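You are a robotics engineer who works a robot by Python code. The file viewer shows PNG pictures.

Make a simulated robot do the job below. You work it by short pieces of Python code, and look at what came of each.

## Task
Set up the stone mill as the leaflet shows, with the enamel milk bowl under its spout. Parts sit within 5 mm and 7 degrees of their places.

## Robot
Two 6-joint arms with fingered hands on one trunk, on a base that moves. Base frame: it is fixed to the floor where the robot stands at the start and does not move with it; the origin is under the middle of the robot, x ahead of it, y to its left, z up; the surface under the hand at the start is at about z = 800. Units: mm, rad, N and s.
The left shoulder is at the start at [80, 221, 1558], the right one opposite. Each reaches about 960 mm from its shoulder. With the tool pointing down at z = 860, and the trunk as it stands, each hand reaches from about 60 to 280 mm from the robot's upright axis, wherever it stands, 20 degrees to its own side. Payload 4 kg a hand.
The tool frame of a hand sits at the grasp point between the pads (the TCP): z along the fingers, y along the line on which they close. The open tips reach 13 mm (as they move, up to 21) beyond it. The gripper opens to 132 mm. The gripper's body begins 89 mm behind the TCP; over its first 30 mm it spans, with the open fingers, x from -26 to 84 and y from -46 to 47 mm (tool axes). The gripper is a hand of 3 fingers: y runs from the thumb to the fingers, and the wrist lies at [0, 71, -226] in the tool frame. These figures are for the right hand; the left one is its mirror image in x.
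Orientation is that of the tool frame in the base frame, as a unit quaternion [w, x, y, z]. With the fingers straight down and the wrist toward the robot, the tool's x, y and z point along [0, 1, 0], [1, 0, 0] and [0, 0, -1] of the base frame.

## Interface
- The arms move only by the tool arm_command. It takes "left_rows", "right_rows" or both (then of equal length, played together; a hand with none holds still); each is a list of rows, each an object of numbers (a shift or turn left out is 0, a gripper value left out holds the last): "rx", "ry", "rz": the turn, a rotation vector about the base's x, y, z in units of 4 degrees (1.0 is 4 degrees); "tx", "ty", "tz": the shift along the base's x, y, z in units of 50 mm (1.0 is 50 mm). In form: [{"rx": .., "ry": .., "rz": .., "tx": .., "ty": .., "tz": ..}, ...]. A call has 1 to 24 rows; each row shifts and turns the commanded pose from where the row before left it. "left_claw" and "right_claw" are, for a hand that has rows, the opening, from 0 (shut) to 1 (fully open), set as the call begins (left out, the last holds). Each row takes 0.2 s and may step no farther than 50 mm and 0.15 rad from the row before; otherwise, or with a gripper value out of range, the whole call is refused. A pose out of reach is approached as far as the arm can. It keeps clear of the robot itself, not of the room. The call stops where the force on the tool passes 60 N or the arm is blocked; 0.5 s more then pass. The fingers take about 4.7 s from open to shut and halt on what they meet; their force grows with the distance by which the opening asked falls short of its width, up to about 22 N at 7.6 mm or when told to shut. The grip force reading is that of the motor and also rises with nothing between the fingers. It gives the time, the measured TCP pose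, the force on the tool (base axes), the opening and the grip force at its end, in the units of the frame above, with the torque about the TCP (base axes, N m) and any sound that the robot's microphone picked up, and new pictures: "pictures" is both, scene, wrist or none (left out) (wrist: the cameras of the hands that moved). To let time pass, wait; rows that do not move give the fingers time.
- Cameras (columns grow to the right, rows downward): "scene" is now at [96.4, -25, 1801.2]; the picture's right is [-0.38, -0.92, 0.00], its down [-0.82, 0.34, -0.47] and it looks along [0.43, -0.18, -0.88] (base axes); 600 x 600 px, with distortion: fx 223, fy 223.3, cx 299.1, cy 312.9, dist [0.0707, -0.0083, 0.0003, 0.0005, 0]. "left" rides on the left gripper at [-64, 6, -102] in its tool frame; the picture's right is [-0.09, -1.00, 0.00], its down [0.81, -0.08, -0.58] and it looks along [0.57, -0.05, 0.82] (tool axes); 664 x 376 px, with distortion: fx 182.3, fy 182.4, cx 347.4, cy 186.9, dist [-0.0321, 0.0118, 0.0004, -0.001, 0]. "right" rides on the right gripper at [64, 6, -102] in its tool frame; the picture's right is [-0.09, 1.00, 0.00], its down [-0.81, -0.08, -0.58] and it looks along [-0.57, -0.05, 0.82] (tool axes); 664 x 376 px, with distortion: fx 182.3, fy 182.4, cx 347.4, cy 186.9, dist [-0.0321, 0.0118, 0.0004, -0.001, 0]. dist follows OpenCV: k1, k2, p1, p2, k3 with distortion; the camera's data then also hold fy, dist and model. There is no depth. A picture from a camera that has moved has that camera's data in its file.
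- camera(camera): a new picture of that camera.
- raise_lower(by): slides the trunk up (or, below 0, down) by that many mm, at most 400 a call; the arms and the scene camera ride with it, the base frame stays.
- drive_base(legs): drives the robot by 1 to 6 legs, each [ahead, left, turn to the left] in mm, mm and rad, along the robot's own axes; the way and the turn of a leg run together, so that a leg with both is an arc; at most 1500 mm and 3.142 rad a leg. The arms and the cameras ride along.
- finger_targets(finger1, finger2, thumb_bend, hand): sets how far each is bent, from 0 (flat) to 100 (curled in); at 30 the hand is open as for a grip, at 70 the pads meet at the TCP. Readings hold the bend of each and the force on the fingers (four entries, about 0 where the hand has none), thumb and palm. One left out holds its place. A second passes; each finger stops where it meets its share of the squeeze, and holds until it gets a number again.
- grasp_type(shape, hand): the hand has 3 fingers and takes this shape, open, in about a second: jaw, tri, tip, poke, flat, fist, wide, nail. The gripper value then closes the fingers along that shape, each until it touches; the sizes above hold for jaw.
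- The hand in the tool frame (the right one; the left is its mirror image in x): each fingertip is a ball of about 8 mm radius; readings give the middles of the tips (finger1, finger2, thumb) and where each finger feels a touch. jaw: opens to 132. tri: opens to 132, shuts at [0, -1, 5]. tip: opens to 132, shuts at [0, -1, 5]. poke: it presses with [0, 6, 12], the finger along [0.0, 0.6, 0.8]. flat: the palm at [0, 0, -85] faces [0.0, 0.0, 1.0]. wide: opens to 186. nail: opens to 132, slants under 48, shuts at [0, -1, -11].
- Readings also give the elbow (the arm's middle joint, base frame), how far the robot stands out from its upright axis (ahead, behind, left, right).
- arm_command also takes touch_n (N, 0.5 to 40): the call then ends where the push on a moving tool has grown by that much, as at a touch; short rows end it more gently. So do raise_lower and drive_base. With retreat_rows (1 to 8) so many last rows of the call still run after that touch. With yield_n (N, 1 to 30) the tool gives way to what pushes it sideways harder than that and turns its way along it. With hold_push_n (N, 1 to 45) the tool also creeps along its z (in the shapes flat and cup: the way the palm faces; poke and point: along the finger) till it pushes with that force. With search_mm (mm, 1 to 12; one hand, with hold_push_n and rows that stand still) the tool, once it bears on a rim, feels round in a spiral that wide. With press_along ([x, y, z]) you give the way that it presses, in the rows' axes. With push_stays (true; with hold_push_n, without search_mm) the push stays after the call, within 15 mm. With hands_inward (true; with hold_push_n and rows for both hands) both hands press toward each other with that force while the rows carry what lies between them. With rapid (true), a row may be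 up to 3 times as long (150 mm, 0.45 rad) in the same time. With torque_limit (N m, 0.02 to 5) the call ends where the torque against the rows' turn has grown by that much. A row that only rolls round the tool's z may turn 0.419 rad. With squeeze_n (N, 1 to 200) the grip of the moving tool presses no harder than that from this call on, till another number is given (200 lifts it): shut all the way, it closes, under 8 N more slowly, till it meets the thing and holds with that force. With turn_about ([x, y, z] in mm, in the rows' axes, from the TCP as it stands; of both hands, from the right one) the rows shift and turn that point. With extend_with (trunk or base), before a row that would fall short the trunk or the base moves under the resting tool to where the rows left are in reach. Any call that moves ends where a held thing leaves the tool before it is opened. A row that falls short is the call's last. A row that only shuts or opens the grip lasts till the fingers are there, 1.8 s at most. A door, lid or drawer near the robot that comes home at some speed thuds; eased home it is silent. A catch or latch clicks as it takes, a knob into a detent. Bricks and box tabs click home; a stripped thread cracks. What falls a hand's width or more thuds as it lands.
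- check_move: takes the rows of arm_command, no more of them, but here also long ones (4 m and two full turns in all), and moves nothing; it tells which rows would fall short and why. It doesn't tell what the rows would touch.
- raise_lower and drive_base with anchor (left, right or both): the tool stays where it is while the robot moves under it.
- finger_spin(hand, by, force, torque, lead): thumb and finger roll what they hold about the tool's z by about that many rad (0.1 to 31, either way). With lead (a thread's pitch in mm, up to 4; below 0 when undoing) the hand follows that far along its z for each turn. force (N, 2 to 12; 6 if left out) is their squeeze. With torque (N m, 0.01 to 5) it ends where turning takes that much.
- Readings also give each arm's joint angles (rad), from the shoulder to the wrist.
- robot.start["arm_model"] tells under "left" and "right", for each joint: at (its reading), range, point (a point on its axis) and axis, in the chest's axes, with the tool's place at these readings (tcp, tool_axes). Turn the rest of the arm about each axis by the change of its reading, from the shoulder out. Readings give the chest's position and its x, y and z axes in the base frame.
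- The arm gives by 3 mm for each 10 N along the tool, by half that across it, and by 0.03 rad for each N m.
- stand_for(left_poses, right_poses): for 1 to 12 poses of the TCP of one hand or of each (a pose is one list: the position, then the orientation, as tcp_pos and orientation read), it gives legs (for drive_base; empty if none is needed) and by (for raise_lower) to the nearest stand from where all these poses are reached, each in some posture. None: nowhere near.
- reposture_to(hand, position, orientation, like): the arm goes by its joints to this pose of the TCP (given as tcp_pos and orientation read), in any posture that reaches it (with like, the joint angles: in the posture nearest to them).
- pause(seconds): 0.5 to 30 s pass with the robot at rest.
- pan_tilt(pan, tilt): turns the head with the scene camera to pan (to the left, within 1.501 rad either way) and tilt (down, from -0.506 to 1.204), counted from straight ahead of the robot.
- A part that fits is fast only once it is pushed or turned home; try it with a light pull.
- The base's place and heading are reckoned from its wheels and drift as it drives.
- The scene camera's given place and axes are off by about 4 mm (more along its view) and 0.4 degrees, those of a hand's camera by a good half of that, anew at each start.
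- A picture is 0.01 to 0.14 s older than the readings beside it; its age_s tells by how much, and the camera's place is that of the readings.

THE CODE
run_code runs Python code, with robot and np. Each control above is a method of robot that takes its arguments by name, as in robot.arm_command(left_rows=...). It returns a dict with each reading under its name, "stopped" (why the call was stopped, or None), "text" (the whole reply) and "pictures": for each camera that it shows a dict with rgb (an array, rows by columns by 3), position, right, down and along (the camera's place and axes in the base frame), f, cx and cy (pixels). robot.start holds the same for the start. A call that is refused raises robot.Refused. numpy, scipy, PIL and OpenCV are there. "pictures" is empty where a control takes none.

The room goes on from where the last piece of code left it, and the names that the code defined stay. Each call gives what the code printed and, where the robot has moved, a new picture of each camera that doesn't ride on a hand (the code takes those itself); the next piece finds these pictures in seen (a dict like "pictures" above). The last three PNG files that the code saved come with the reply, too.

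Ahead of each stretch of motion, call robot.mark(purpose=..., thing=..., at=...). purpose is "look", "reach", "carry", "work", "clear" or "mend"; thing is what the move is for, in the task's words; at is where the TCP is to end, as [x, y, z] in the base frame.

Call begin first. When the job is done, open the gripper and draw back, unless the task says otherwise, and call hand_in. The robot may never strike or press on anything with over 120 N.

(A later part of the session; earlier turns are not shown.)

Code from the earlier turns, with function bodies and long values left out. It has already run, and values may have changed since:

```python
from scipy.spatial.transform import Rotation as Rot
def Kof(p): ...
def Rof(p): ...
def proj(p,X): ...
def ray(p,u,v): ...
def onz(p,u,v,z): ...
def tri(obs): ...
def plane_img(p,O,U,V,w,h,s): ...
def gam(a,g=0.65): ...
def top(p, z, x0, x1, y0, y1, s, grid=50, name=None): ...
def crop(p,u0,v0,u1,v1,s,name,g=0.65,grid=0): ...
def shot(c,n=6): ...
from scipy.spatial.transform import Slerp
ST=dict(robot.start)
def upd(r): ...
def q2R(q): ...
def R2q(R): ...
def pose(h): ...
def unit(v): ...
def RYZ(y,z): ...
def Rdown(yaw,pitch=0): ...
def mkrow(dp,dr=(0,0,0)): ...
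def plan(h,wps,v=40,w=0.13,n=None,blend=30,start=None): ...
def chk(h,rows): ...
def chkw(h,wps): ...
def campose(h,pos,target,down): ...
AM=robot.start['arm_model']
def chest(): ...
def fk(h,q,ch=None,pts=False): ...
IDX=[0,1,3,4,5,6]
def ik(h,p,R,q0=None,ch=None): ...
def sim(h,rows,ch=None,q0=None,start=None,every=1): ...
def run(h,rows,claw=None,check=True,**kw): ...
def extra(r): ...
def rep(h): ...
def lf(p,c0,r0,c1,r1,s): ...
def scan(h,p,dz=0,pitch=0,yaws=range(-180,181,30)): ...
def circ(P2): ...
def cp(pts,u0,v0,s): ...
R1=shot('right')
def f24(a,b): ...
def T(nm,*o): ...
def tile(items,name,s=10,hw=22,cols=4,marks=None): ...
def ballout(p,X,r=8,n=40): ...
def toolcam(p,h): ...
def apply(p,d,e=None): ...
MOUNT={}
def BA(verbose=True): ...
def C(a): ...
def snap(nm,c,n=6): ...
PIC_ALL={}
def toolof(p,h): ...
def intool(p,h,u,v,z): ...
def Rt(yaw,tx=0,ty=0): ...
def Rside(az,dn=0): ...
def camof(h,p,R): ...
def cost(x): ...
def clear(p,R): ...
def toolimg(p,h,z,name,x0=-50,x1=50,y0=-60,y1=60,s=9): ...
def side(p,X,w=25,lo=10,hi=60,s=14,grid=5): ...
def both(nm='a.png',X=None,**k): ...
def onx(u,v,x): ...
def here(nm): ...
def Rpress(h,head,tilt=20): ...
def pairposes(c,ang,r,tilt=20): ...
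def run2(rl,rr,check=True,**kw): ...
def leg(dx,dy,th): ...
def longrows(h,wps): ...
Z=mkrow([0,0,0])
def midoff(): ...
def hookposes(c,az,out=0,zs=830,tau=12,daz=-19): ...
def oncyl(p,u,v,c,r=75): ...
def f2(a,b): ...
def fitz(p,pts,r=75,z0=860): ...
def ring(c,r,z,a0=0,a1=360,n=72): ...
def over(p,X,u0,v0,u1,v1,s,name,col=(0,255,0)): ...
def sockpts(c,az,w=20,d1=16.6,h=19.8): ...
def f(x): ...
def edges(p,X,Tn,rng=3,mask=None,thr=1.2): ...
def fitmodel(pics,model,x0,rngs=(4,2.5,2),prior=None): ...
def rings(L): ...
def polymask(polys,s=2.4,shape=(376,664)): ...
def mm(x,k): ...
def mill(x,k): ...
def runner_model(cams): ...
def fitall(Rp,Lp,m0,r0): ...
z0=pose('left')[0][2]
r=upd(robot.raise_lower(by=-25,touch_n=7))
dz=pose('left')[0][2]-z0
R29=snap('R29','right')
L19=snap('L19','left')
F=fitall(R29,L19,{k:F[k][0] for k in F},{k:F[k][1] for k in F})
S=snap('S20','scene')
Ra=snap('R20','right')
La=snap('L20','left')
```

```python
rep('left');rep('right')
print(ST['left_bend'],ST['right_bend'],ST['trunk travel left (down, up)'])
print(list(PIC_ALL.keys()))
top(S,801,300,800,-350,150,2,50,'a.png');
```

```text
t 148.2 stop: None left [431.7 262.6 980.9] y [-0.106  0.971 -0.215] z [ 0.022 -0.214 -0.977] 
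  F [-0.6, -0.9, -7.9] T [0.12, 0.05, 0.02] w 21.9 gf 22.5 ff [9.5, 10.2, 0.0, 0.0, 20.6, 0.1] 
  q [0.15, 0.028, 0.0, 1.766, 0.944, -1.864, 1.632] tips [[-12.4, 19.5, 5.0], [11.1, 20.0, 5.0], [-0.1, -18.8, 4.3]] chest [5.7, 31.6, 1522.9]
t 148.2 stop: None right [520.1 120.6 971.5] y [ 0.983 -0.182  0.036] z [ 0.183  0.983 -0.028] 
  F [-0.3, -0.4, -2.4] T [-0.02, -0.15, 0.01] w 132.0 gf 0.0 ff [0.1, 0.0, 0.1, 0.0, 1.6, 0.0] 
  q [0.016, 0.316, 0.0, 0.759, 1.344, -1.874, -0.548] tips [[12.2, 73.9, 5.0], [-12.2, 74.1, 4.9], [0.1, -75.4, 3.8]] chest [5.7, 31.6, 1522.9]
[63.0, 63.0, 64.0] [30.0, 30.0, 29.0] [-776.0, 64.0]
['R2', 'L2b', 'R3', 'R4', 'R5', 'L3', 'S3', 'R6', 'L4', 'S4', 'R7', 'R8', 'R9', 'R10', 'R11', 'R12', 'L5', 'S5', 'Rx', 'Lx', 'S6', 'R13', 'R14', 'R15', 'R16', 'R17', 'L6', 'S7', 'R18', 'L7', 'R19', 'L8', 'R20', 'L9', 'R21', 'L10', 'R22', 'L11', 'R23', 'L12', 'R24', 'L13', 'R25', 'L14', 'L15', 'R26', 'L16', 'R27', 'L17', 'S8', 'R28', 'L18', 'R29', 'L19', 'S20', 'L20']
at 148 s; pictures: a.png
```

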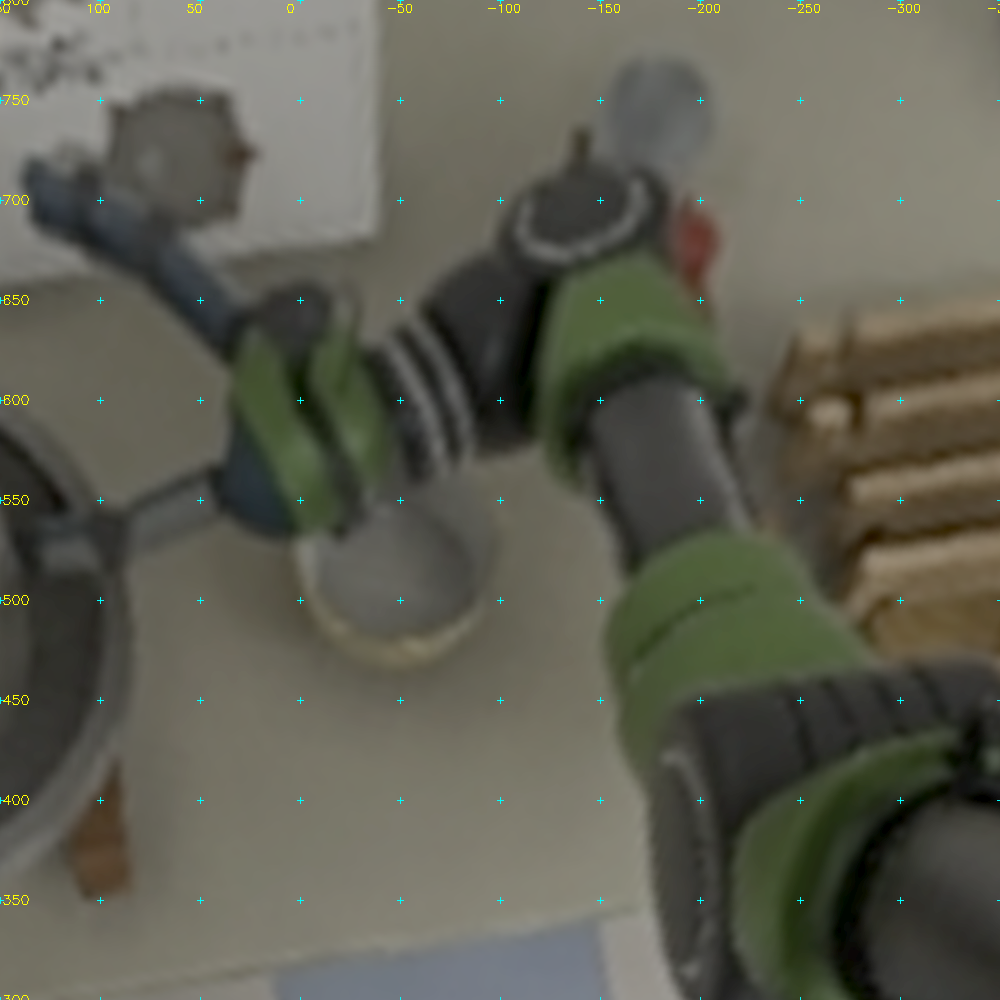

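```python
print(AM['right']['range'],IDX)
print([j.round() for j in fk('right',ST['right_joint angles'],pts=True)])
def allik(h,p,R,ch=None,n=25):
    rg=np.array(AM[h]['range']);out=[];rs=np.random.RandomState(0)
    for i in range(n):
        q0=rs.uniform(rg[:,0],rg[:,1]);q0[0]=rs.uniform(-1,1);q0[1]=rs.uniform(-.5,.8);q0[3]=rs.uniform(.4,2)
        q,e=ik(h,np.array(p,float),R,q0,ch)
        if e<1 and not any(np.abs(q-o).max()<.05 for o in out): out.append(q)
    return [o.round(2) for o in out]
c0,C0=chest()
for dz in [0,-60,-120]:
  ch=(c0+[0,0,dz],C0)
  print('dz',dz)
  for nm,p,R in [('pick',[500,-223,815],Rt(-82,-10,0)),('pick-20',[500,-223,815],Rt(-82,-20,0)),('ins',[453,90,972],Rt(-173,-10,0)),('ins-20',[453,90,972],Rt(-173,-20,0)),('pre',[458,45,972],Rt(-173,-10,0))]:
    print(nm,allik('right',p,R,ch))
```

```text
[[-1.8675, 1.8675], [-1.15192, 2.16421], [0.0, 0.0], [0.03491, 2.56563], [-2.86234, 2.86234], [-2.00713, 2.00713], [-3.00197, 3.00197]] [0, 1, 3, 4, 5, 6]
[array([ 113., -175., 1627.]), array([ 114., -175., 1523.]), array([ 148., -170., 1416.]), array([ 265., -154., 1179.]), array([ 342., -143., 1093.]), array([ 545., -114.,  983.]), array([511., -53., 980.])]
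dz 0
pick [array([ 0.35,  0.09,  0.  ,  1.29, -2.65,  1.57, -1.96]), array([ 0.35,  0.09,  0.  ,  1.29,  0.49, -1.57,  1.18])]
pick-20 [array([ 0.25,  0.05,  0.  ,  1.34, -2.8 ,  1.48, -1.85]), array([ 0.25,  0.05,  0.  ,  1.34,  0.34, -1.48,  1.29])]
ins [array([-0.55,  0.07,  0.  ,  1.77, -0.28, -1.4 , -2.58]), array([-0.55,  0.07,  0.  ,  1.77,  2.86,  1.4 ,  0.57])]
ins-20 [array([-0.49,  0.16,  0.  ,  1.66, -0.17, -1.52, -2.63])]
pre [array([-0.45,  0.01,  0.  ,  1.84, -0.24, -1.38, -2.67])]
dz -60
pick [array([ 0.35,  0.05,  0.  ,  1.51, -2.64,  1.73, -1.87]), array([ 0.35,  0.05,  0.  ,  1.51,  0.5 , -1.73,  1.27])]
pick-20 [array([ 0.25,  0.02,  0.  ,  1.55, -2.8 ,  1.65, -1.79]), array([ 0.25,  0.02,  0.  ,  1.55,  0.34, -1.65,  1.35])]
ins [array([-0.55,  0.11,  0.  ,  1.9 , -0.28, -1.56, -2.62]), array([-0.55,  0.11,  0.  ,  1.9 ,  2.86,  1.56,  0.52])]
ins-20 [array([-0.49,  0.2 ,  0.  ,  1.79, -0.17, -1.68, -2.66])]
pre [array([-0.45,  0.05,  0.  ,  1.97, -0.23, -1.55, -2.71])]
dz -120
pick [array([ 0.35,  0.04,  0.  ,  1.69, -2.62,  1.88, -1.78]), array([ 0.35,  0.04,  0.  ,  1.69,  0.52, -1.88,  1.36])]
pick-20 [array([ 0.25,  0.01,  0.  ,  1.73, -2.79,  1.82, -1.73]), array([ 0.25,  0.01,  0.  ,  1.73,  0.35, -1.82,  1.41])]
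ins [array([-0.55,  0.18,  0.  ,  2.01, -0.28, -1.73, -2.67]), array([-0.55,  0.18,  0.  ,  2.01,  2.86,  1.73,  0.47])]
ins-20 [array([-0.49,  0.26,  0.  ,  1.89, -0.18, -1.85, -2.69])]
pre [array([-0.45,  0.12,  0.  ,  2.08, -0.24, -1.72, -2.75])]
at 148 s; pictures: none, as the robot has not moved
```

```python
def G(nm): return apply(PIC_ALL[nm][0],MOUNT[PIC_ALL[nm][1]])
X=np.array([500,-235,830.])
for nm in PIC_ALL:
    p=G(nm);uv=proj(p,X)
    if 0<uv[0]<p['rgb'].shape[1] and 0<uv[1]<p['rgb'].shape[0]: print(nm,uv.round(),p['position'].round(),round(np.linalg.norm(p['position']-X)))
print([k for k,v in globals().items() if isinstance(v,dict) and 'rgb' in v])
```

```text
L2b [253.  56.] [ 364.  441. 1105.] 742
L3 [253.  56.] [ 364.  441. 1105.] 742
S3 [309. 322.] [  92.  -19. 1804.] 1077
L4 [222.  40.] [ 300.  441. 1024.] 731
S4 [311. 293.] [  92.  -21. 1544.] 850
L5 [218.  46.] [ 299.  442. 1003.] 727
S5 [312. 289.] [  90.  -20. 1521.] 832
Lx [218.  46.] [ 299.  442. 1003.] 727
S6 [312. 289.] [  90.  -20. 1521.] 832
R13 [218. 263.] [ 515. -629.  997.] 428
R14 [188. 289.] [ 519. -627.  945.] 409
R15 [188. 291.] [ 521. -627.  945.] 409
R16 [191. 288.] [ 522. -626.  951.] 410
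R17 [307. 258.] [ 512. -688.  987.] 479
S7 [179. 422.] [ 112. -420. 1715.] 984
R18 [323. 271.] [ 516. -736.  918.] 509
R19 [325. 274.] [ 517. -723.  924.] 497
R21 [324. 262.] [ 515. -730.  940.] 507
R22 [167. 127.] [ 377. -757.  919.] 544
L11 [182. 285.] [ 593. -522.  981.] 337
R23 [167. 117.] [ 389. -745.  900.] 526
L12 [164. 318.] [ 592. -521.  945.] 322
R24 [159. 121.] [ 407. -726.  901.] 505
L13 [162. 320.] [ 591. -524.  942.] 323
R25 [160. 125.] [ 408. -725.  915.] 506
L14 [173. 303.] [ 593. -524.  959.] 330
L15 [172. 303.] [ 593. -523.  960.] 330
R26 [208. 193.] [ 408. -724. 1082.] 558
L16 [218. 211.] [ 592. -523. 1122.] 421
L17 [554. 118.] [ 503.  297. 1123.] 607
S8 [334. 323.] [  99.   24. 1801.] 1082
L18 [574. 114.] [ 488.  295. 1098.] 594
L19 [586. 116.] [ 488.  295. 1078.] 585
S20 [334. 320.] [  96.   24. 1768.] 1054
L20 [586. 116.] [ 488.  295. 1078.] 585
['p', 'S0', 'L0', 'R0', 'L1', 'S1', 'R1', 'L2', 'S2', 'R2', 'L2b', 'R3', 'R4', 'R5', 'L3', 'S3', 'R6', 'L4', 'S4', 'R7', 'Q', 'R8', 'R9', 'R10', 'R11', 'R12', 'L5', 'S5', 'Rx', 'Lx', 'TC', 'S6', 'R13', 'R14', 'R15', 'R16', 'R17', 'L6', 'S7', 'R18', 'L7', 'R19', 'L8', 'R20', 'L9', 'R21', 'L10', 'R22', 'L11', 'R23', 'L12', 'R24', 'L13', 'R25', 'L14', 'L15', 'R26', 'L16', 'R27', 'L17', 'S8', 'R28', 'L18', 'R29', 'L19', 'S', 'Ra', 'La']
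at 148 s; pictures: none, as the robot has not moved
```

```python
for nm in ['R0','R1','L0','L1','S0','S1','S2']:
    p=globals()[nm];print(nm,proj(p,X).round(),p['position'].round())
crop(R1,0,0,664,376,1.8,'a.png')
top(G('S5'),820,380,740,-360,20,2.6,20,'b.png');
crop(G('L12'),100,250,260,376,7,'c.png',grid=20)
```

```text
R0 [268. 146.] [ 607. -157. 1044.]
R1 [353.   3.] [ 533. -218. 1019.]
L0 [-10000. -10000.] [ 606.  155. 1044.]
L1 [-10000. -10000.] [ 576.  173. 1077.]
S0 [307. 324.] [  96.  -25. 1801.]
S1 [307. 324.] [  96.  -25. 1801.]
S2 [307. 324.] [  94.  -24. 1801.]
at 148 s; pictures: a.png, b.png, c.png
```

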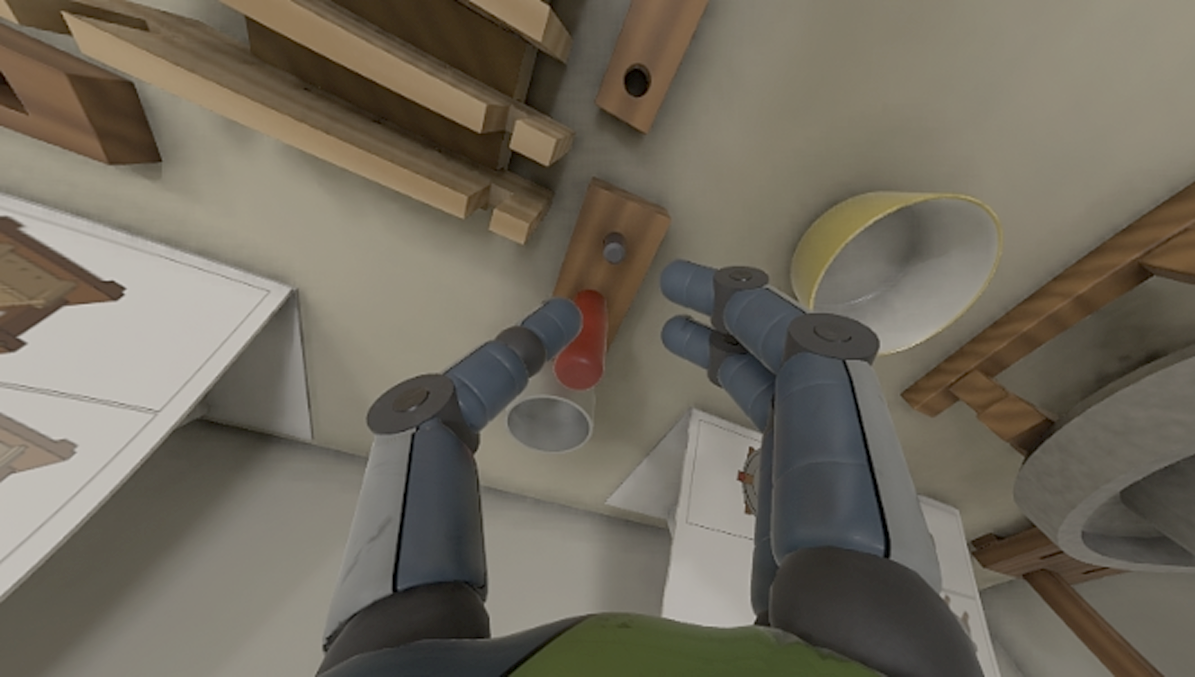

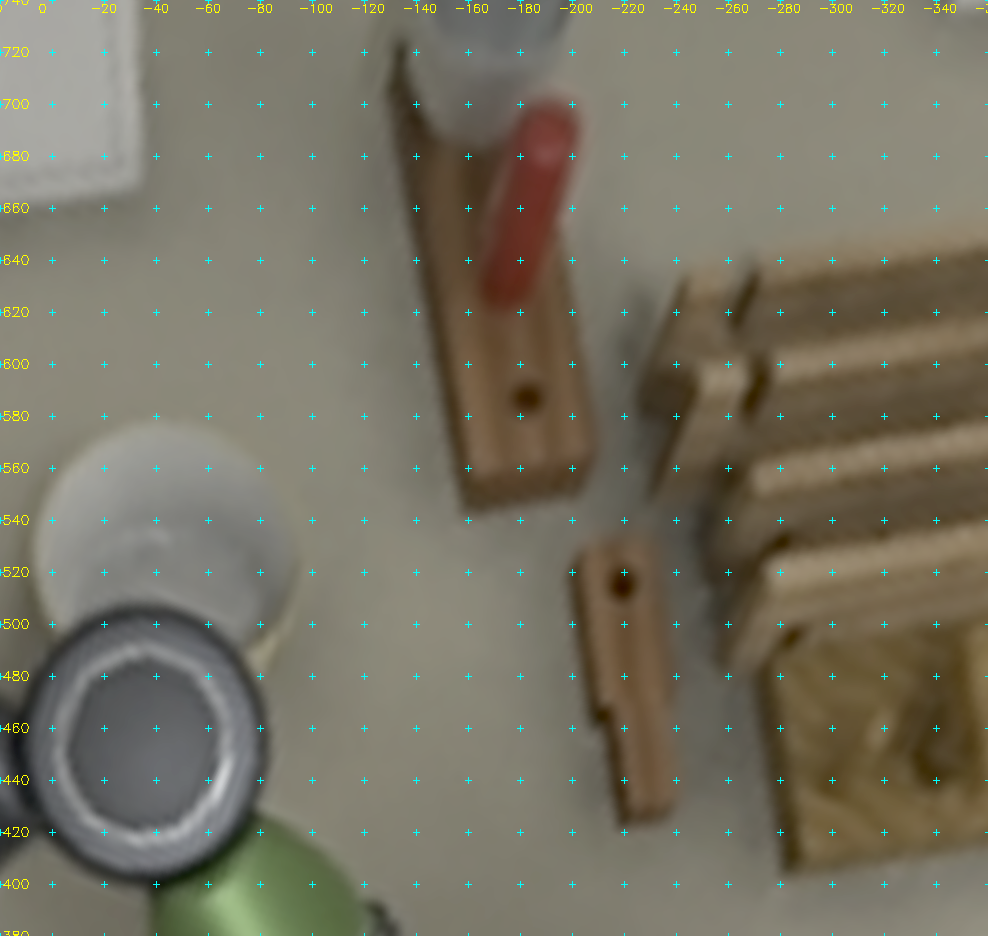

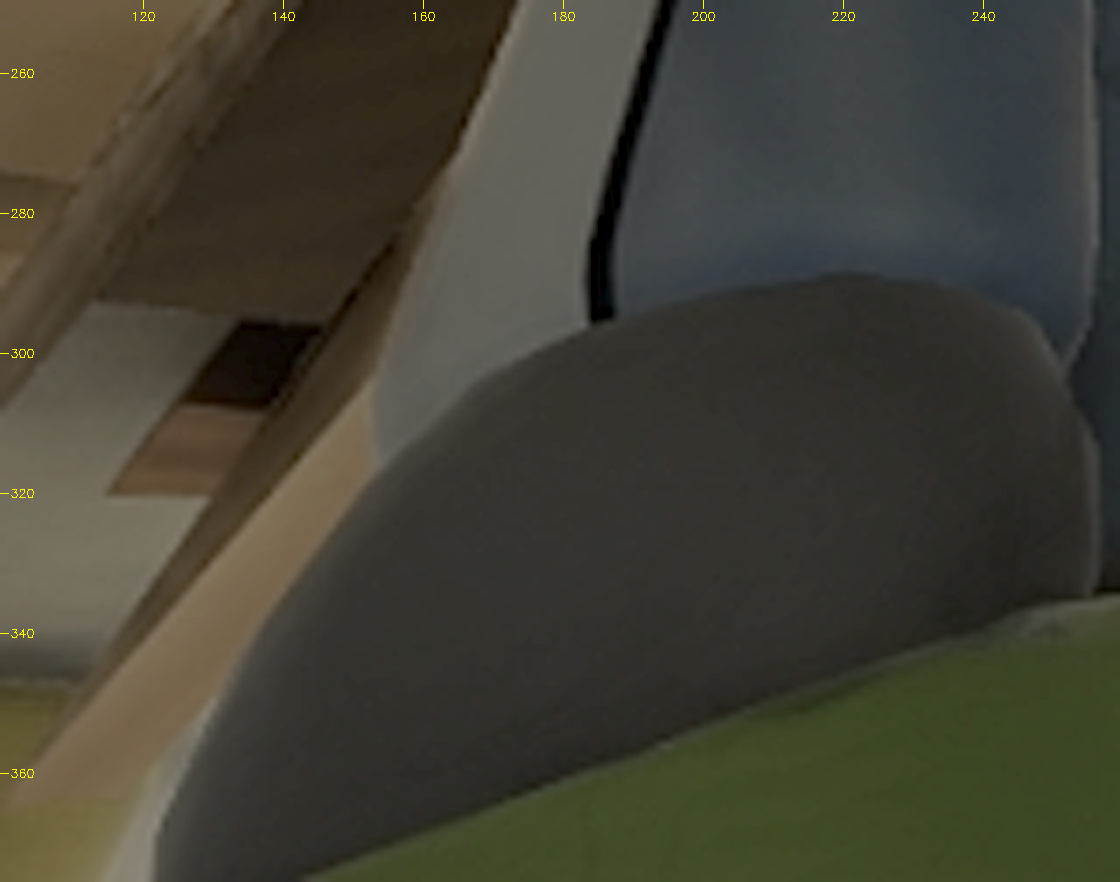

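```python
def ik1(h,p,R,dz=0,q0=None):
    best=None
    for q6 in ([-2,0,2] if q0 is None else [0]):
        q,e=ik(h,np.array(p,float),R,[0,0.1,0,1.4,0,-1.6,q6] if q0 is None else q0,(c0+[0,0,dz],C0))
        if best is None or e<best[1]-.01: best=(q.round(2),e)
    return best
for dz in [60,0]:
  print('dz',dz)
  for tx,ty in [(0,0),(-10,0),(-10,-15),(-10,-25),(-20,-15),(-20,-25),(0,-25)]:
    print(tx,ty,'pick',ik1('right',[445,-228,812],Rt(98,tx,ty),dz),'mid',ik1('right',[430,-100,920],Rt(45,tx,ty),dz),'pre',ik1('right',[460,45,968],Rt(7,tx,ty),dz),'ins',ik1('right',[453,90,968],Rt(7,tx,ty),dz))
print(Rt(7,-10,-25).as_matrix().round(2))
```

```text
dz 60
0 0 pick (array([ 0.1 , -0.04,  0.  ,  1.21, -0.75, -1.21, -1.36]), 0.0) mid (array([-0.15,  0.  ,  0.  ,  1.45, -0.33, -2.01, -0.55]), 26.4) pre (array([-0.37,  0.26,  0.  ,  1.21,  0.29, -2.01,  0.48]), 53.4) ins (array([-0.45,  0.33,  0.  ,  1.13,  0.35, -2.01,  0.57]), 40.7)
-10 0 pick (array([ 0.23, -0.04,  0.  ,  1.23, -0.57, -1.14, -1.55]), 0.0) mid (array([-0.12, -0.07,  0.  ,  1.6 , -0.27, -1.98, -0.56]), 0.0) pre (array([-0.39,  0.13,  0.  ,  1.47,  0.23, -2.01,  0.49]), 25.0) ins (array([-0.48,  0.19,  0.  ,  1.4 ,  0.28, -2.01,  0.59]), 15.7)
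-10 -15 pick (array([ 0.27, -0.18,  0.  ,  1.35, -0.59, -0.9 , -1.39]), 0.0) mid (array([-0.28, -0.13,  0.  ,  1.64, -0.39, -1.93, -0.29]), 0.0) pre (array([-0.51,  0.22,  0.  ,  1.29,  0.09, -2.01,  0.69]), 37.1) ins (array([-0.59,  0.31,  0.  ,  1.19,  0.14, -2.01,  0.78]), 27.6)
-10 -25 pick (array([ 0.3 , -0.25,  0.  ,  1.36, -0.66, -0.71, -1.23]), 0.0) mid (array([-0.39, -0.15,  0.  ,  1.61, -0.48, -1.92, -0.1 ]), 0.0) pre (array([-0.57,  0.35,  0.  ,  1.05,  0.01, -2.01,  0.82]), 41.2) ins (array([-0.64,  0.45,  0.  ,  0.93,  0.07, -2.01,  0.9 ]), 28.8)
-20 -15 pick (array([ 0.4 , -0.15,  0.  ,  1.33, -0.33, -0.87, -1.65]), 0.0) mid (array([-0.23, -0.23,  0.  ,  1.73, -0.33, -1.76, -0.28]), 0.0) pre (array([-0.54,  0.13,  0.  ,  1.48,  0.03, -2.01,  0.72]), 7.5) ins (array([-0.63,  0.2 ,  0.  ,  1.4 ,  0.06, -2.01,  0.81]), 1.5)
-20 -25 pick (array([ 0.44, -0.22,  0.  ,  1.35, -0.32, -0.68, -1.57]), 0.0) mid (array([-0.36, -0.24,  0.  ,  1.71, -0.43, -1.75, -0.06]), 0.0) pre (array([-0.61,  0.2 ,  0.  ,  1.33, -0.05, -2.01,  0.86]), 16.8) ins (array([-0.68,  0.29,  0.  ,  1.22, -0.01, -2.01,  0.94]), 9.6)
0 -25 pick (array([ 0.14, -0.25,  0.  ,  1.33, -0.95, -0.82, -0.95]), 0.0) mid (array([-0.41, -0.06,  0.  ,  1.48, -0.54, -2.01, -0.15]), 11.0) pre (array([-0.52,  0.67,  0.  ,  0.47,  0.07, -2.01,  0.74]), 42.9) ins (array([-0.59,  0.69,  0.  ,  0.49,  0.13, -2.01,  0.81]), 27.2)
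dz 0
0 0 pick (array([ 0.1 , -0.11,  0.  ,  1.47, -0.71, -1.35, -1.5 ]), 0.0) mid (array([-0.12, -0.09,  0.  ,  1.67, -0.36, -2.01, -0.63]), 65.8) pre (array([-0.39,  0.15,  0.  ,  1.46,  0.32, -2.01,  0.56]), 97.0) ins (array([-0.47,  0.25,  0.  ,  1.36,  0.38, -2.01,  0.66]), 85.3)
-10 0 pick (array([ 0.23, -0.11,  0.  ,  1.49, -0.53, -1.31, -1.66]), 0.0) mid (array([-0.1 , -0.14,  0.  ,  1.79, -0.28, -2.01, -0.62]), 32.3) pre (array([-0.41,  0.06,  0.  ,  1.65,  0.24, -2.01,  0.54]), 65.0) ins (array([-0.5 ,  0.14,  0.  ,  1.57,  0.29, -2.01,  0.65]), 56.5)
-10 -15 pick (array([ 0.27, -0.25,  0.  ,  1.6 , -0.53, -1.06, -1.51]), 0.0) mid (array([-0.26, -0.18,  0.  ,  1.83, -0.42, -2.01, -0.37]), 18.0) pre (array([-0.52,  0.15,  0.  ,  1.49,  0.08, -2.01,  0.72]), 81.4) ins (array([-0.6 ,  0.26,  0.  ,  1.35,  0.14, -2.01,  0.82]), 73.6)
-10 -25 pick (array([ 0.3 , -0.33,  0.  ,  1.62, -0.56, -0.86, -1.38]), 0.0) mid (array([-0.38, -0.19,  0.  ,  1.81, -0.52, -2.01, -0.2 ]), 13.2) pre (array([-0.58,  0.3 ,  0.  ,  1.21, -0.01, -2.01,  0.85]), 90.1) ins (array([-0.64,  0.65,  0.  ,  0.65,  0.07, -2.01,  0.94]), 76.1)
-20 -15 pick (array([ 0.4 , -0.22,  0.  ,  1.58, -0.29, -1.05, -1.72]), 0.0) mid (array([-0.23, -0.24,  0.  ,  1.92, -0.35, -1.92, -0.34]), 0.0) pre (array([-0.55,  0.07,  0.  ,  1.65,  0.01, -2.01,  0.73]), 48.7) ins (array([-0.64,  0.16,  0.  ,  1.55,  0.05, -2.01,  0.84]), 44.3)
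-20 -25 pick (array([ 0.44, -0.3 ,  0.  ,  1.61, -0.27, -0.85, -1.64]), 0.0) mid (array([-0.36, -0.26,  0.  ,  1.9 , -0.45, -1.9 , -0.14]), 0.0) pre (array([-0.62,  0.15,  0.  ,  1.49, -0.08, -2.01,  0.87]), 61.1) ins (array([-0.7 ,  0.26,  0.  ,  1.35, -0.03, -2.01,  0.97]), 55.8)
0 -25 pick (array([ 0.14, -0.34,  0.  ,  1.6 , -0.84, -0.94, -1.13]), 0.0) mid (array([-0.37, -0.14,  0.  ,  1.7 , -0.59, -2.01, -0.27]), 45.2) pre (array([-0.52,  0.96,  0.  ,  0.03,  0.08, -1.95,  0.74]), 71.0) ins (array([-0.59,  0.98,  0.  ,  0.03,  0.13, -1.93,  0.8 ]), 55.7)
[[-0.04  0.98  0.21]
 [ 0.91  0.12 -0.4 ]
 [-0.42  0.17 -0.89]]
at 148 s; pictures: none, as the robot has not moved
```

```python
robot.mark(purpose='clear',thing='runner stone',at=[432,260,1015])
d=np.array([np.cos(np.radians(-84.5)),np.sin(np.radians(-84.5)),0])
rl=[Z,Z,Z]+[mkrow(x) for x in ([0,0,3],[0,-.3,6],[0,-.5,10],[0,0,15])]
rr=[Z,mkrow([0,0,-1]),mkrow(d*2+[0,0,-.5])]+[mkrow(d*x) for x in (4,8,11,14)]
r=run2(rl,rr,left_claw=0.23)
La=snap('L21','left');Ra=snap('R30','right')
crop(Ra,0,0,664,376,1.6,'b.png');crop(La,0,0,664,376,1.6,'c.png')
```

```text
t 152.3 stop: None left [ 432.2  261.1 1012.2] y [-0.106  0.971 -0.215] z [ 0.02  -0.214 -0.977] 
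  F [-0.2, 0.2, 0.3] T [0.02, -0.01, 0.01] w 31.2 gf 0.0 ff [0.0, 0.0, 0.0, 0.0, 0.0, 0.0] 
  q [0.147, 0.042, 0.0, 1.84, 0.969, -1.915, 1.71] tips [[-12.0, 22.9, 4.8], [12.1, 23.8, 4.6], [0.3, -24.7, 4.2]] chest [3.5, 30.6, 1522.5]
t 152.3 stop: None right [523.4  80.9 968.9] y [ 0.983 -0.182  0.032] z [ 0.183  0.983 -0.028] 
  F [0.3, 0.2, -0.2] T [0.01, 0.0, 0.0] w 131.0 gf 0.0 ff [0.1, 0.1, 0.0, 0.0, 0.1, 0.0] 
  q [0.106, 0.323, 0.0, 0.74, 1.292, -1.95, -0.579] tips [[12.2, 73.9, 5.0], [-12.2, 74.1, 4.9], [0.1, -75.4, 3.8]] chest [3.5, 30.6, 1522.5]
at 152 s; pictures: scene, b.png, c.png
```

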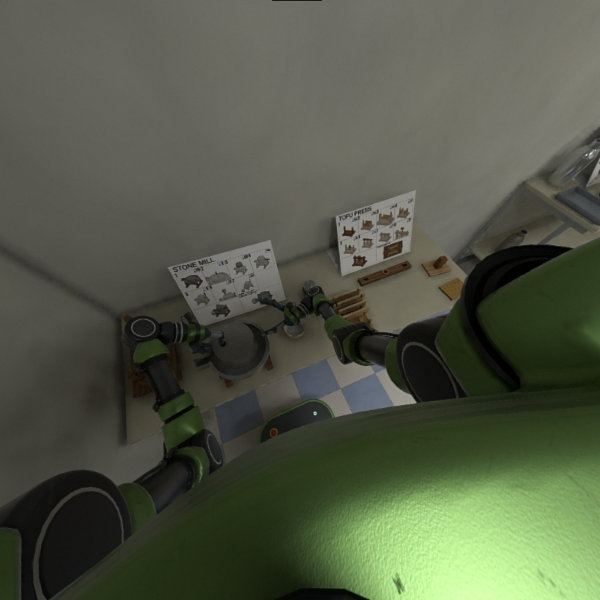

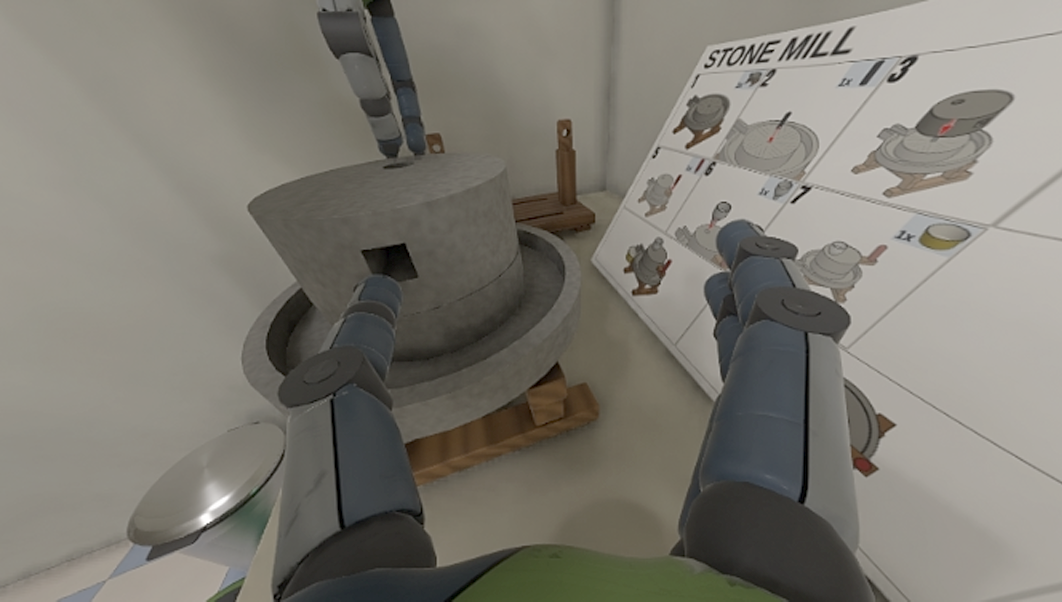

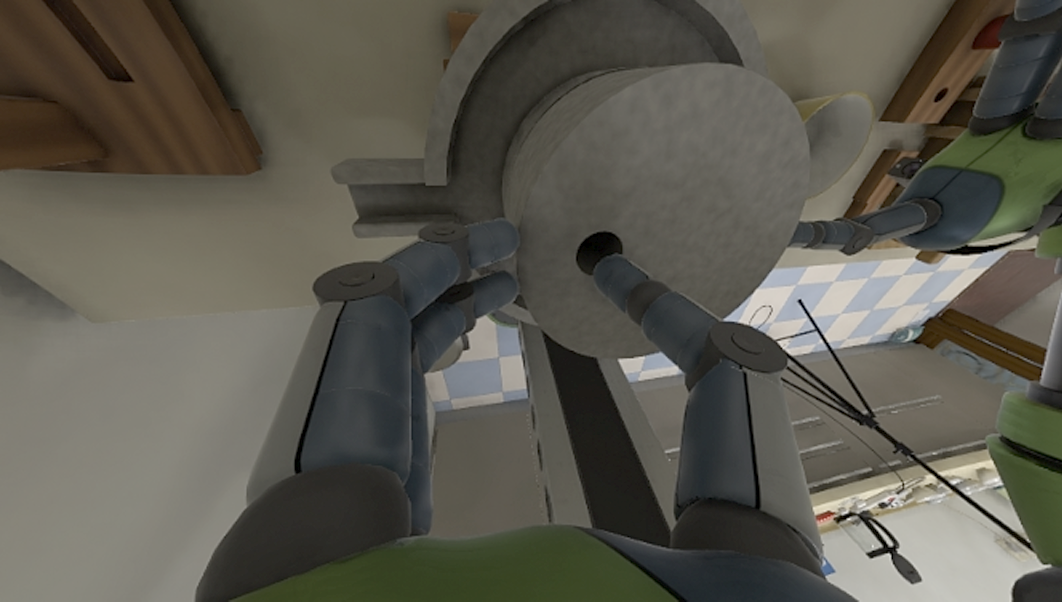

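```python
crop(Ra,210,135,280,190,14,'a.png',grid=10)
rr=plan('right',[([500,-30,975],Slerp([0,1],Rot.concatenate([pose('right')[1],Rt(-82,-4,0)]))(0.42)),([441,-226,900],Rt(-82,-4,0))],v=40,w=0.13)
rl=plan('left',[([415,400,1030],Rt(97,5,0))],n=10);rl=rl+[Z]*(len(rr)-len(rl))
print(len(rr));sim('right',rr,every=2);sim('left',rl[:10],every=3)
print(robot.check_move(left_rows=rl,right_rows=rr)['text'])
```

```text
17
0 [522.  73. 969.] [ 0.13  0.29  0.    0.81  1.3  -1.94 -0.49] 0.0
2 [515.  39. 971.] [ 0.2   0.12  0.    1.16  1.32 -1.92 -0.12] 0.0
4 [508.   6. 973.] [ 0.26  0.01  0.    1.41  1.28 -1.89  0.18] 0.0
6 [500. -28. 974.] [ 0.3  -0.06  0.    1.59  1.21 -1.87  0.45] 0.0
8 [488. -69. 960.] [ 0.36 -0.11  0.    1.69  1.1  -1.87  0.66] 0.0
10 [ 476. -111.  944.] [ 0.4  -0.13  0.    1.75  0.98 -1.87  0.84] 0.0
12 [ 463. -154.  928.] [ 0.43 -0.13  0.    1.77  0.84 -1.87  1.  ] 0.0
14 [ 450. -196.  911.] [ 0.45 -0.1   0.    1.75  0.7  -1.88  1.15] 0.0
16 [ 441. -226.  900.] [ 0.46 -0.08  0.    1.71  0.59 -1.88  1.24] 0.0
0 [ 431.  269. 1013.] [ 0.16  0.06  0.    1.83  0.96 -1.92  1.7 ] 0.0
3 [ 425.  316. 1019.] [ 0.25  0.08  0.    1.83  0.93 -2.01  1.65] 1.3
4 [ 424.  331. 1021.] [ 0.28  0.08  0.    1.83  0.91 -2.01  1.63] 8.3
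5 [ 422.  347. 1023.] [ 0.3   0.08  0.    1.82  0.89 -2.01  1.61] 15.0
6 [ 420.  363. 1025.] [ 0.32  0.09  0.    1.82  0.88 -2.01  1.59] 21.5
7 [ 418.  378. 1027.] [ 0.35  0.09  0.    1.82  0.86 -2.01  1.57] 27.6
8 [ 416.  394. 1029.] [ 0.37  0.1   0.    1.81  0.84 -2.01  1.54] 33.4
9 [ 415.  400. 1030.] [ 0.38  0.1   0.    1.81  0.83 -2.01  1.53] 35.6
left hand would fall short: row 5, 6, 7, 8, 9 (row 5: joint 5 at its end (1 is at the shoulder); short by 14.0 mm and 0.017 rad; no clear posture reaches the last pose from here; it does with the base 0.0 mm ahead and 100.0 to the left; it does with the tool turned by [0.209, -0.157, 0.017] rad about the base axes; with extend_with the robot looks for a place from which the rows are in reach)
left fingertips at the last pose, as now bent (base frame): [[425.0, 424.0, 1023.0], [401.0, 421.0, 1023.0], [419.0, 375.0, 1028.0]]
right fingertips at the last pose, as now bent (base frame): [[463.0, -297.0, 902.0], [439.0, -300.0, 902.0], [431.0, -152.0, 892.0]]
at 152 s; pictures: scene, a.png
```

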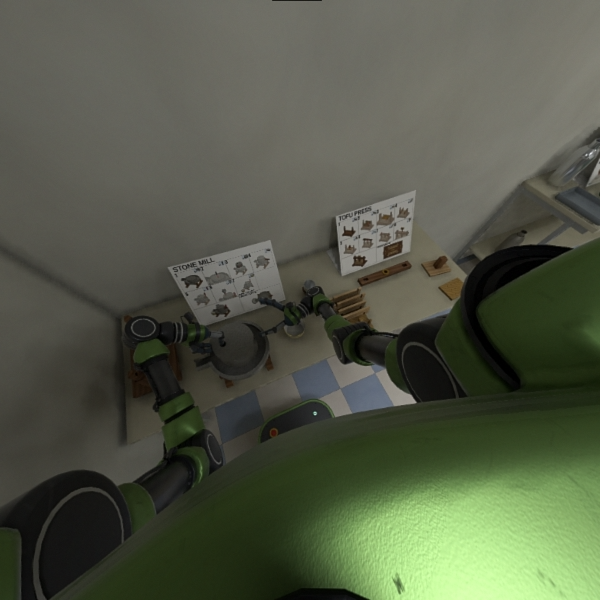

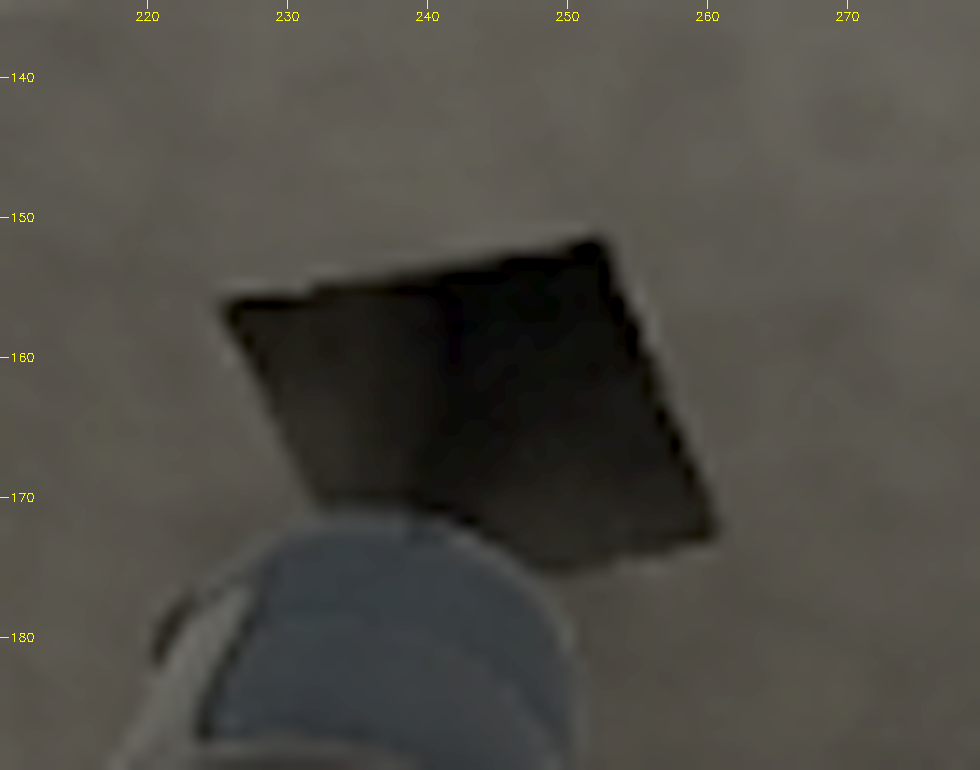

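```python
for uv in [(225,155.8),(252.6,151.4),(260.8,173.2)]: print(oncyl(Ra,*uv,[441,199.5]))
rl=plan('left',[([415,395,1025],Rt(128,5,0))],n=8);rl=rl+[Z]*(len(rr)-len(rl))
robot.mark(purpose='reach',thing='handle arm',at=[441,-226,900])
r=run2(rl,rr,right_claw=0.24)
La=snap('L22','left');Ra=snap('R31','right')
crop(Ra,0,0,664,376,1.8,'b.png');crop(La,0,0,664,376,1.8,'c.png')
top(Ra,820,380,560,-310,-150,6,10,'a.png');
```

```text
(np.float64(-93.2), np.float64(977.8))
(np.float64(-77.6), np.float64(977.6))
(np.float64(-77.9), np.float64(957.3))
t 156.2 stop: None left [ 416.5  394.5 1025.8] y [-0.611  0.787 -0.089] z [ 0.059 -0.066 -0.996] 
  F [0.3, 0.2, 0.2] T [0.03, -0.03, 0.01] w 31.2 gf 0.0 ff [0.1, 0.0, 0.0, 0.0, 0.1, 0.1] 
  q [0.424, 0.012, 0.0, 1.951, 0.806, -1.789, 1.904] tips [[-12.3, 24.8, 4.1], [12.1, 23.8, 4.6], [0.3, -24.7, 4.2]] chest [3.0, 30.3, 1524.1]
t 156.2 stop: None right [ 440.8 -223.7  902.4] y [ 0.142 -0.988  0.068] z [ 0.005 -0.068 -0.998] 
  F [-0.7, -1.1, 0.2] T [-0.01, -0.01, 0.0] w 33.5 gf 0.0 ff [0.0, 0.1, 0.0, 0.0, 0.1, 0.0] 
  q [0.463, -0.089, 0.0, 1.733, 0.595, -1.89, 1.244] tips [[12.4, 23.5, 5.1], [-12.3, 25.0, 3.8], [-0.4, -25.6, 3.7]] chest [3.0, 30.3, 1524.1]
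at 156 s; pictures: scene, b.png, c.png, a.png
```

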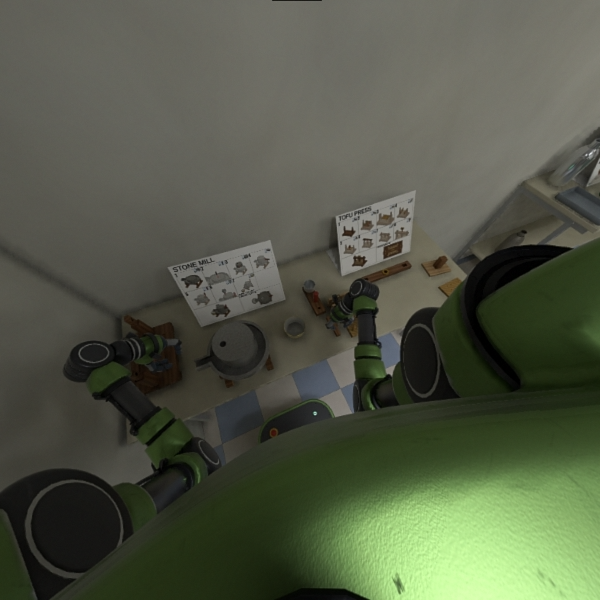

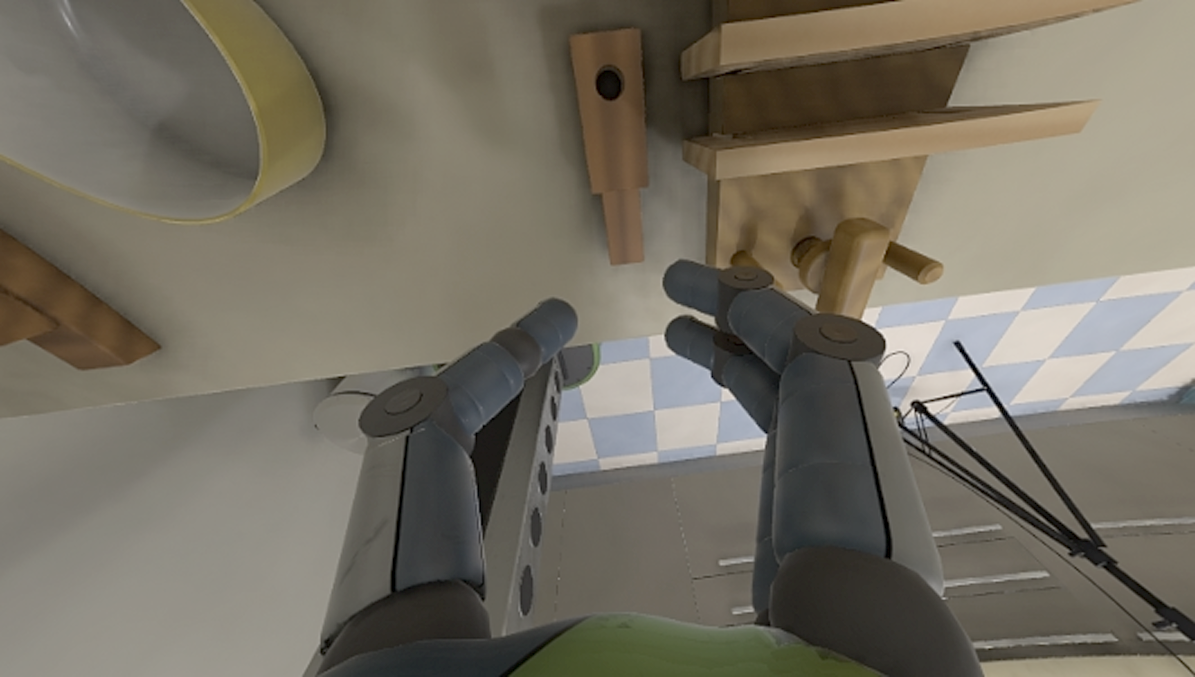

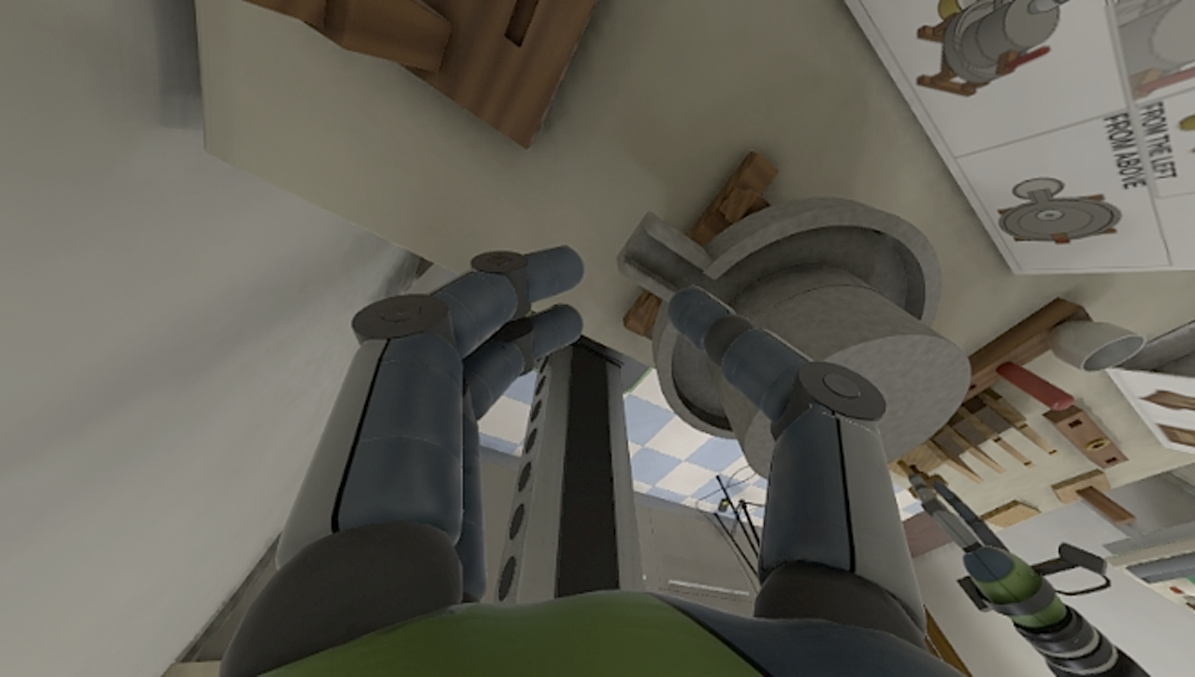

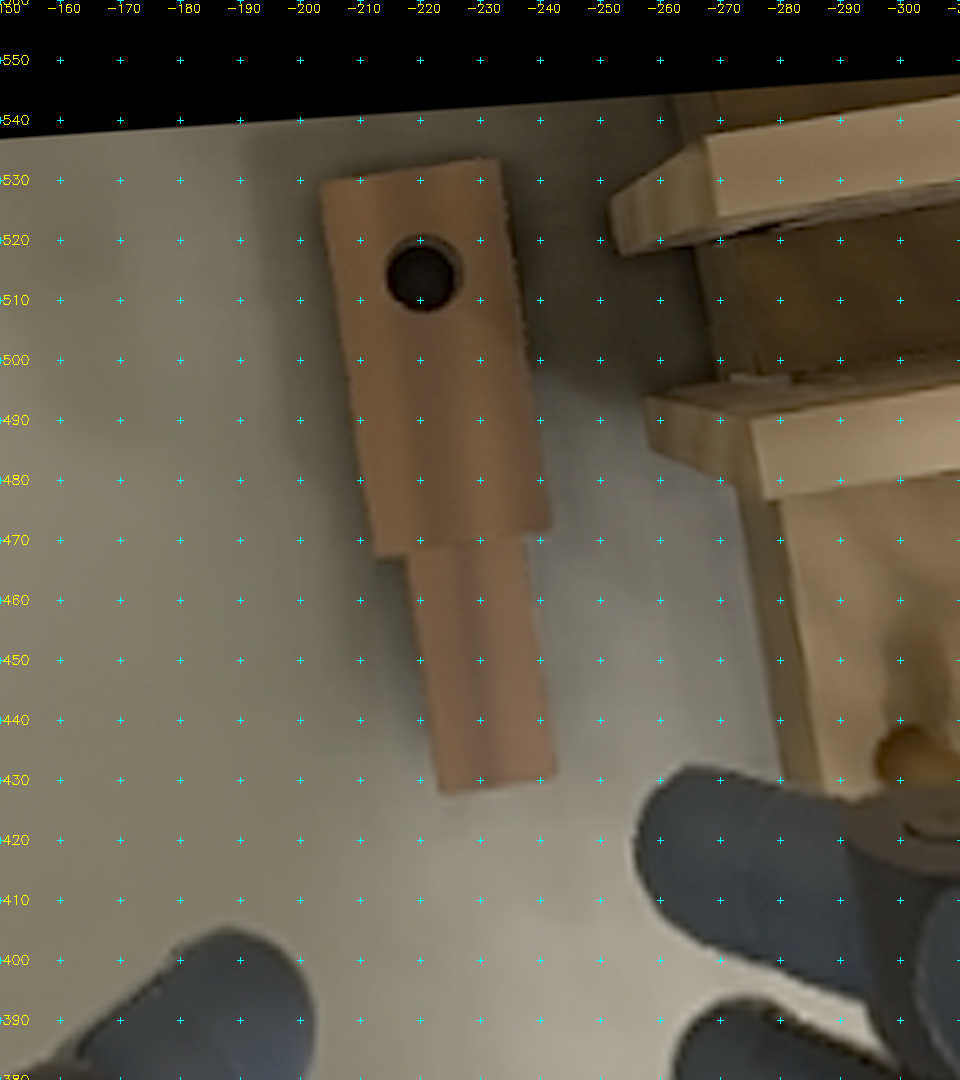

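```python
print(onz(Ra,742/1.8,260/1.8,825),onz(Ra,810/1.8,252/1.8,825),onz(Ra,830/1.8,260/1.8,900),Ra['position'])
robot.mark(purpose='reach',thing='handle arm',at=[448.5,-230,817.5])
Rg=Rt(-82,-8,0)
r=run('right',plan('right',[([446.5,-228,865],Rg),([448.5,-229.5,817.8],Rg)],v=18,blend=15,start=here('R31')),claw=0.21)
Ra=snap('R32','right');crop(Ra,0,0,664,376,1.8,'b.png')
top(Ra,820,380,560,-310,-150,6,10,'a.png');print(here('R32')[0])
```

```text
[ 434.515 -301.088  825.   ] [ 440.792 -341.849  825.   ] [ 464.044 -297.778  900.   ] [ 502.74  -215.751 1004.455]
t 157.9 stop: None right [ 449.7 -230.4  818.6] y [ 0.137 -0.981  0.138] z [ 0.017 -0.137 -0.99 ] 
  F [0.1, 0.4, -0.3] T [0.01, 0.01, 0.0] w 27.1 gf 0.1 ff [0.0, 0.0, 0.1, 0.0, 0.1, 0.1] 
  q [0.428, -0.044, 0.0, 1.445, 0.51, -1.637, 1.134] tips [[11.6, 22.5, 5.1], [-12.1, 22.0, 4.8], [0.0, -22.8, 4.2]] chest [2.8, 30.4, 1524.1]
[ 449.275 -230.75   818.258]
at 158 s; pictures: scene, b.png, a.png
```

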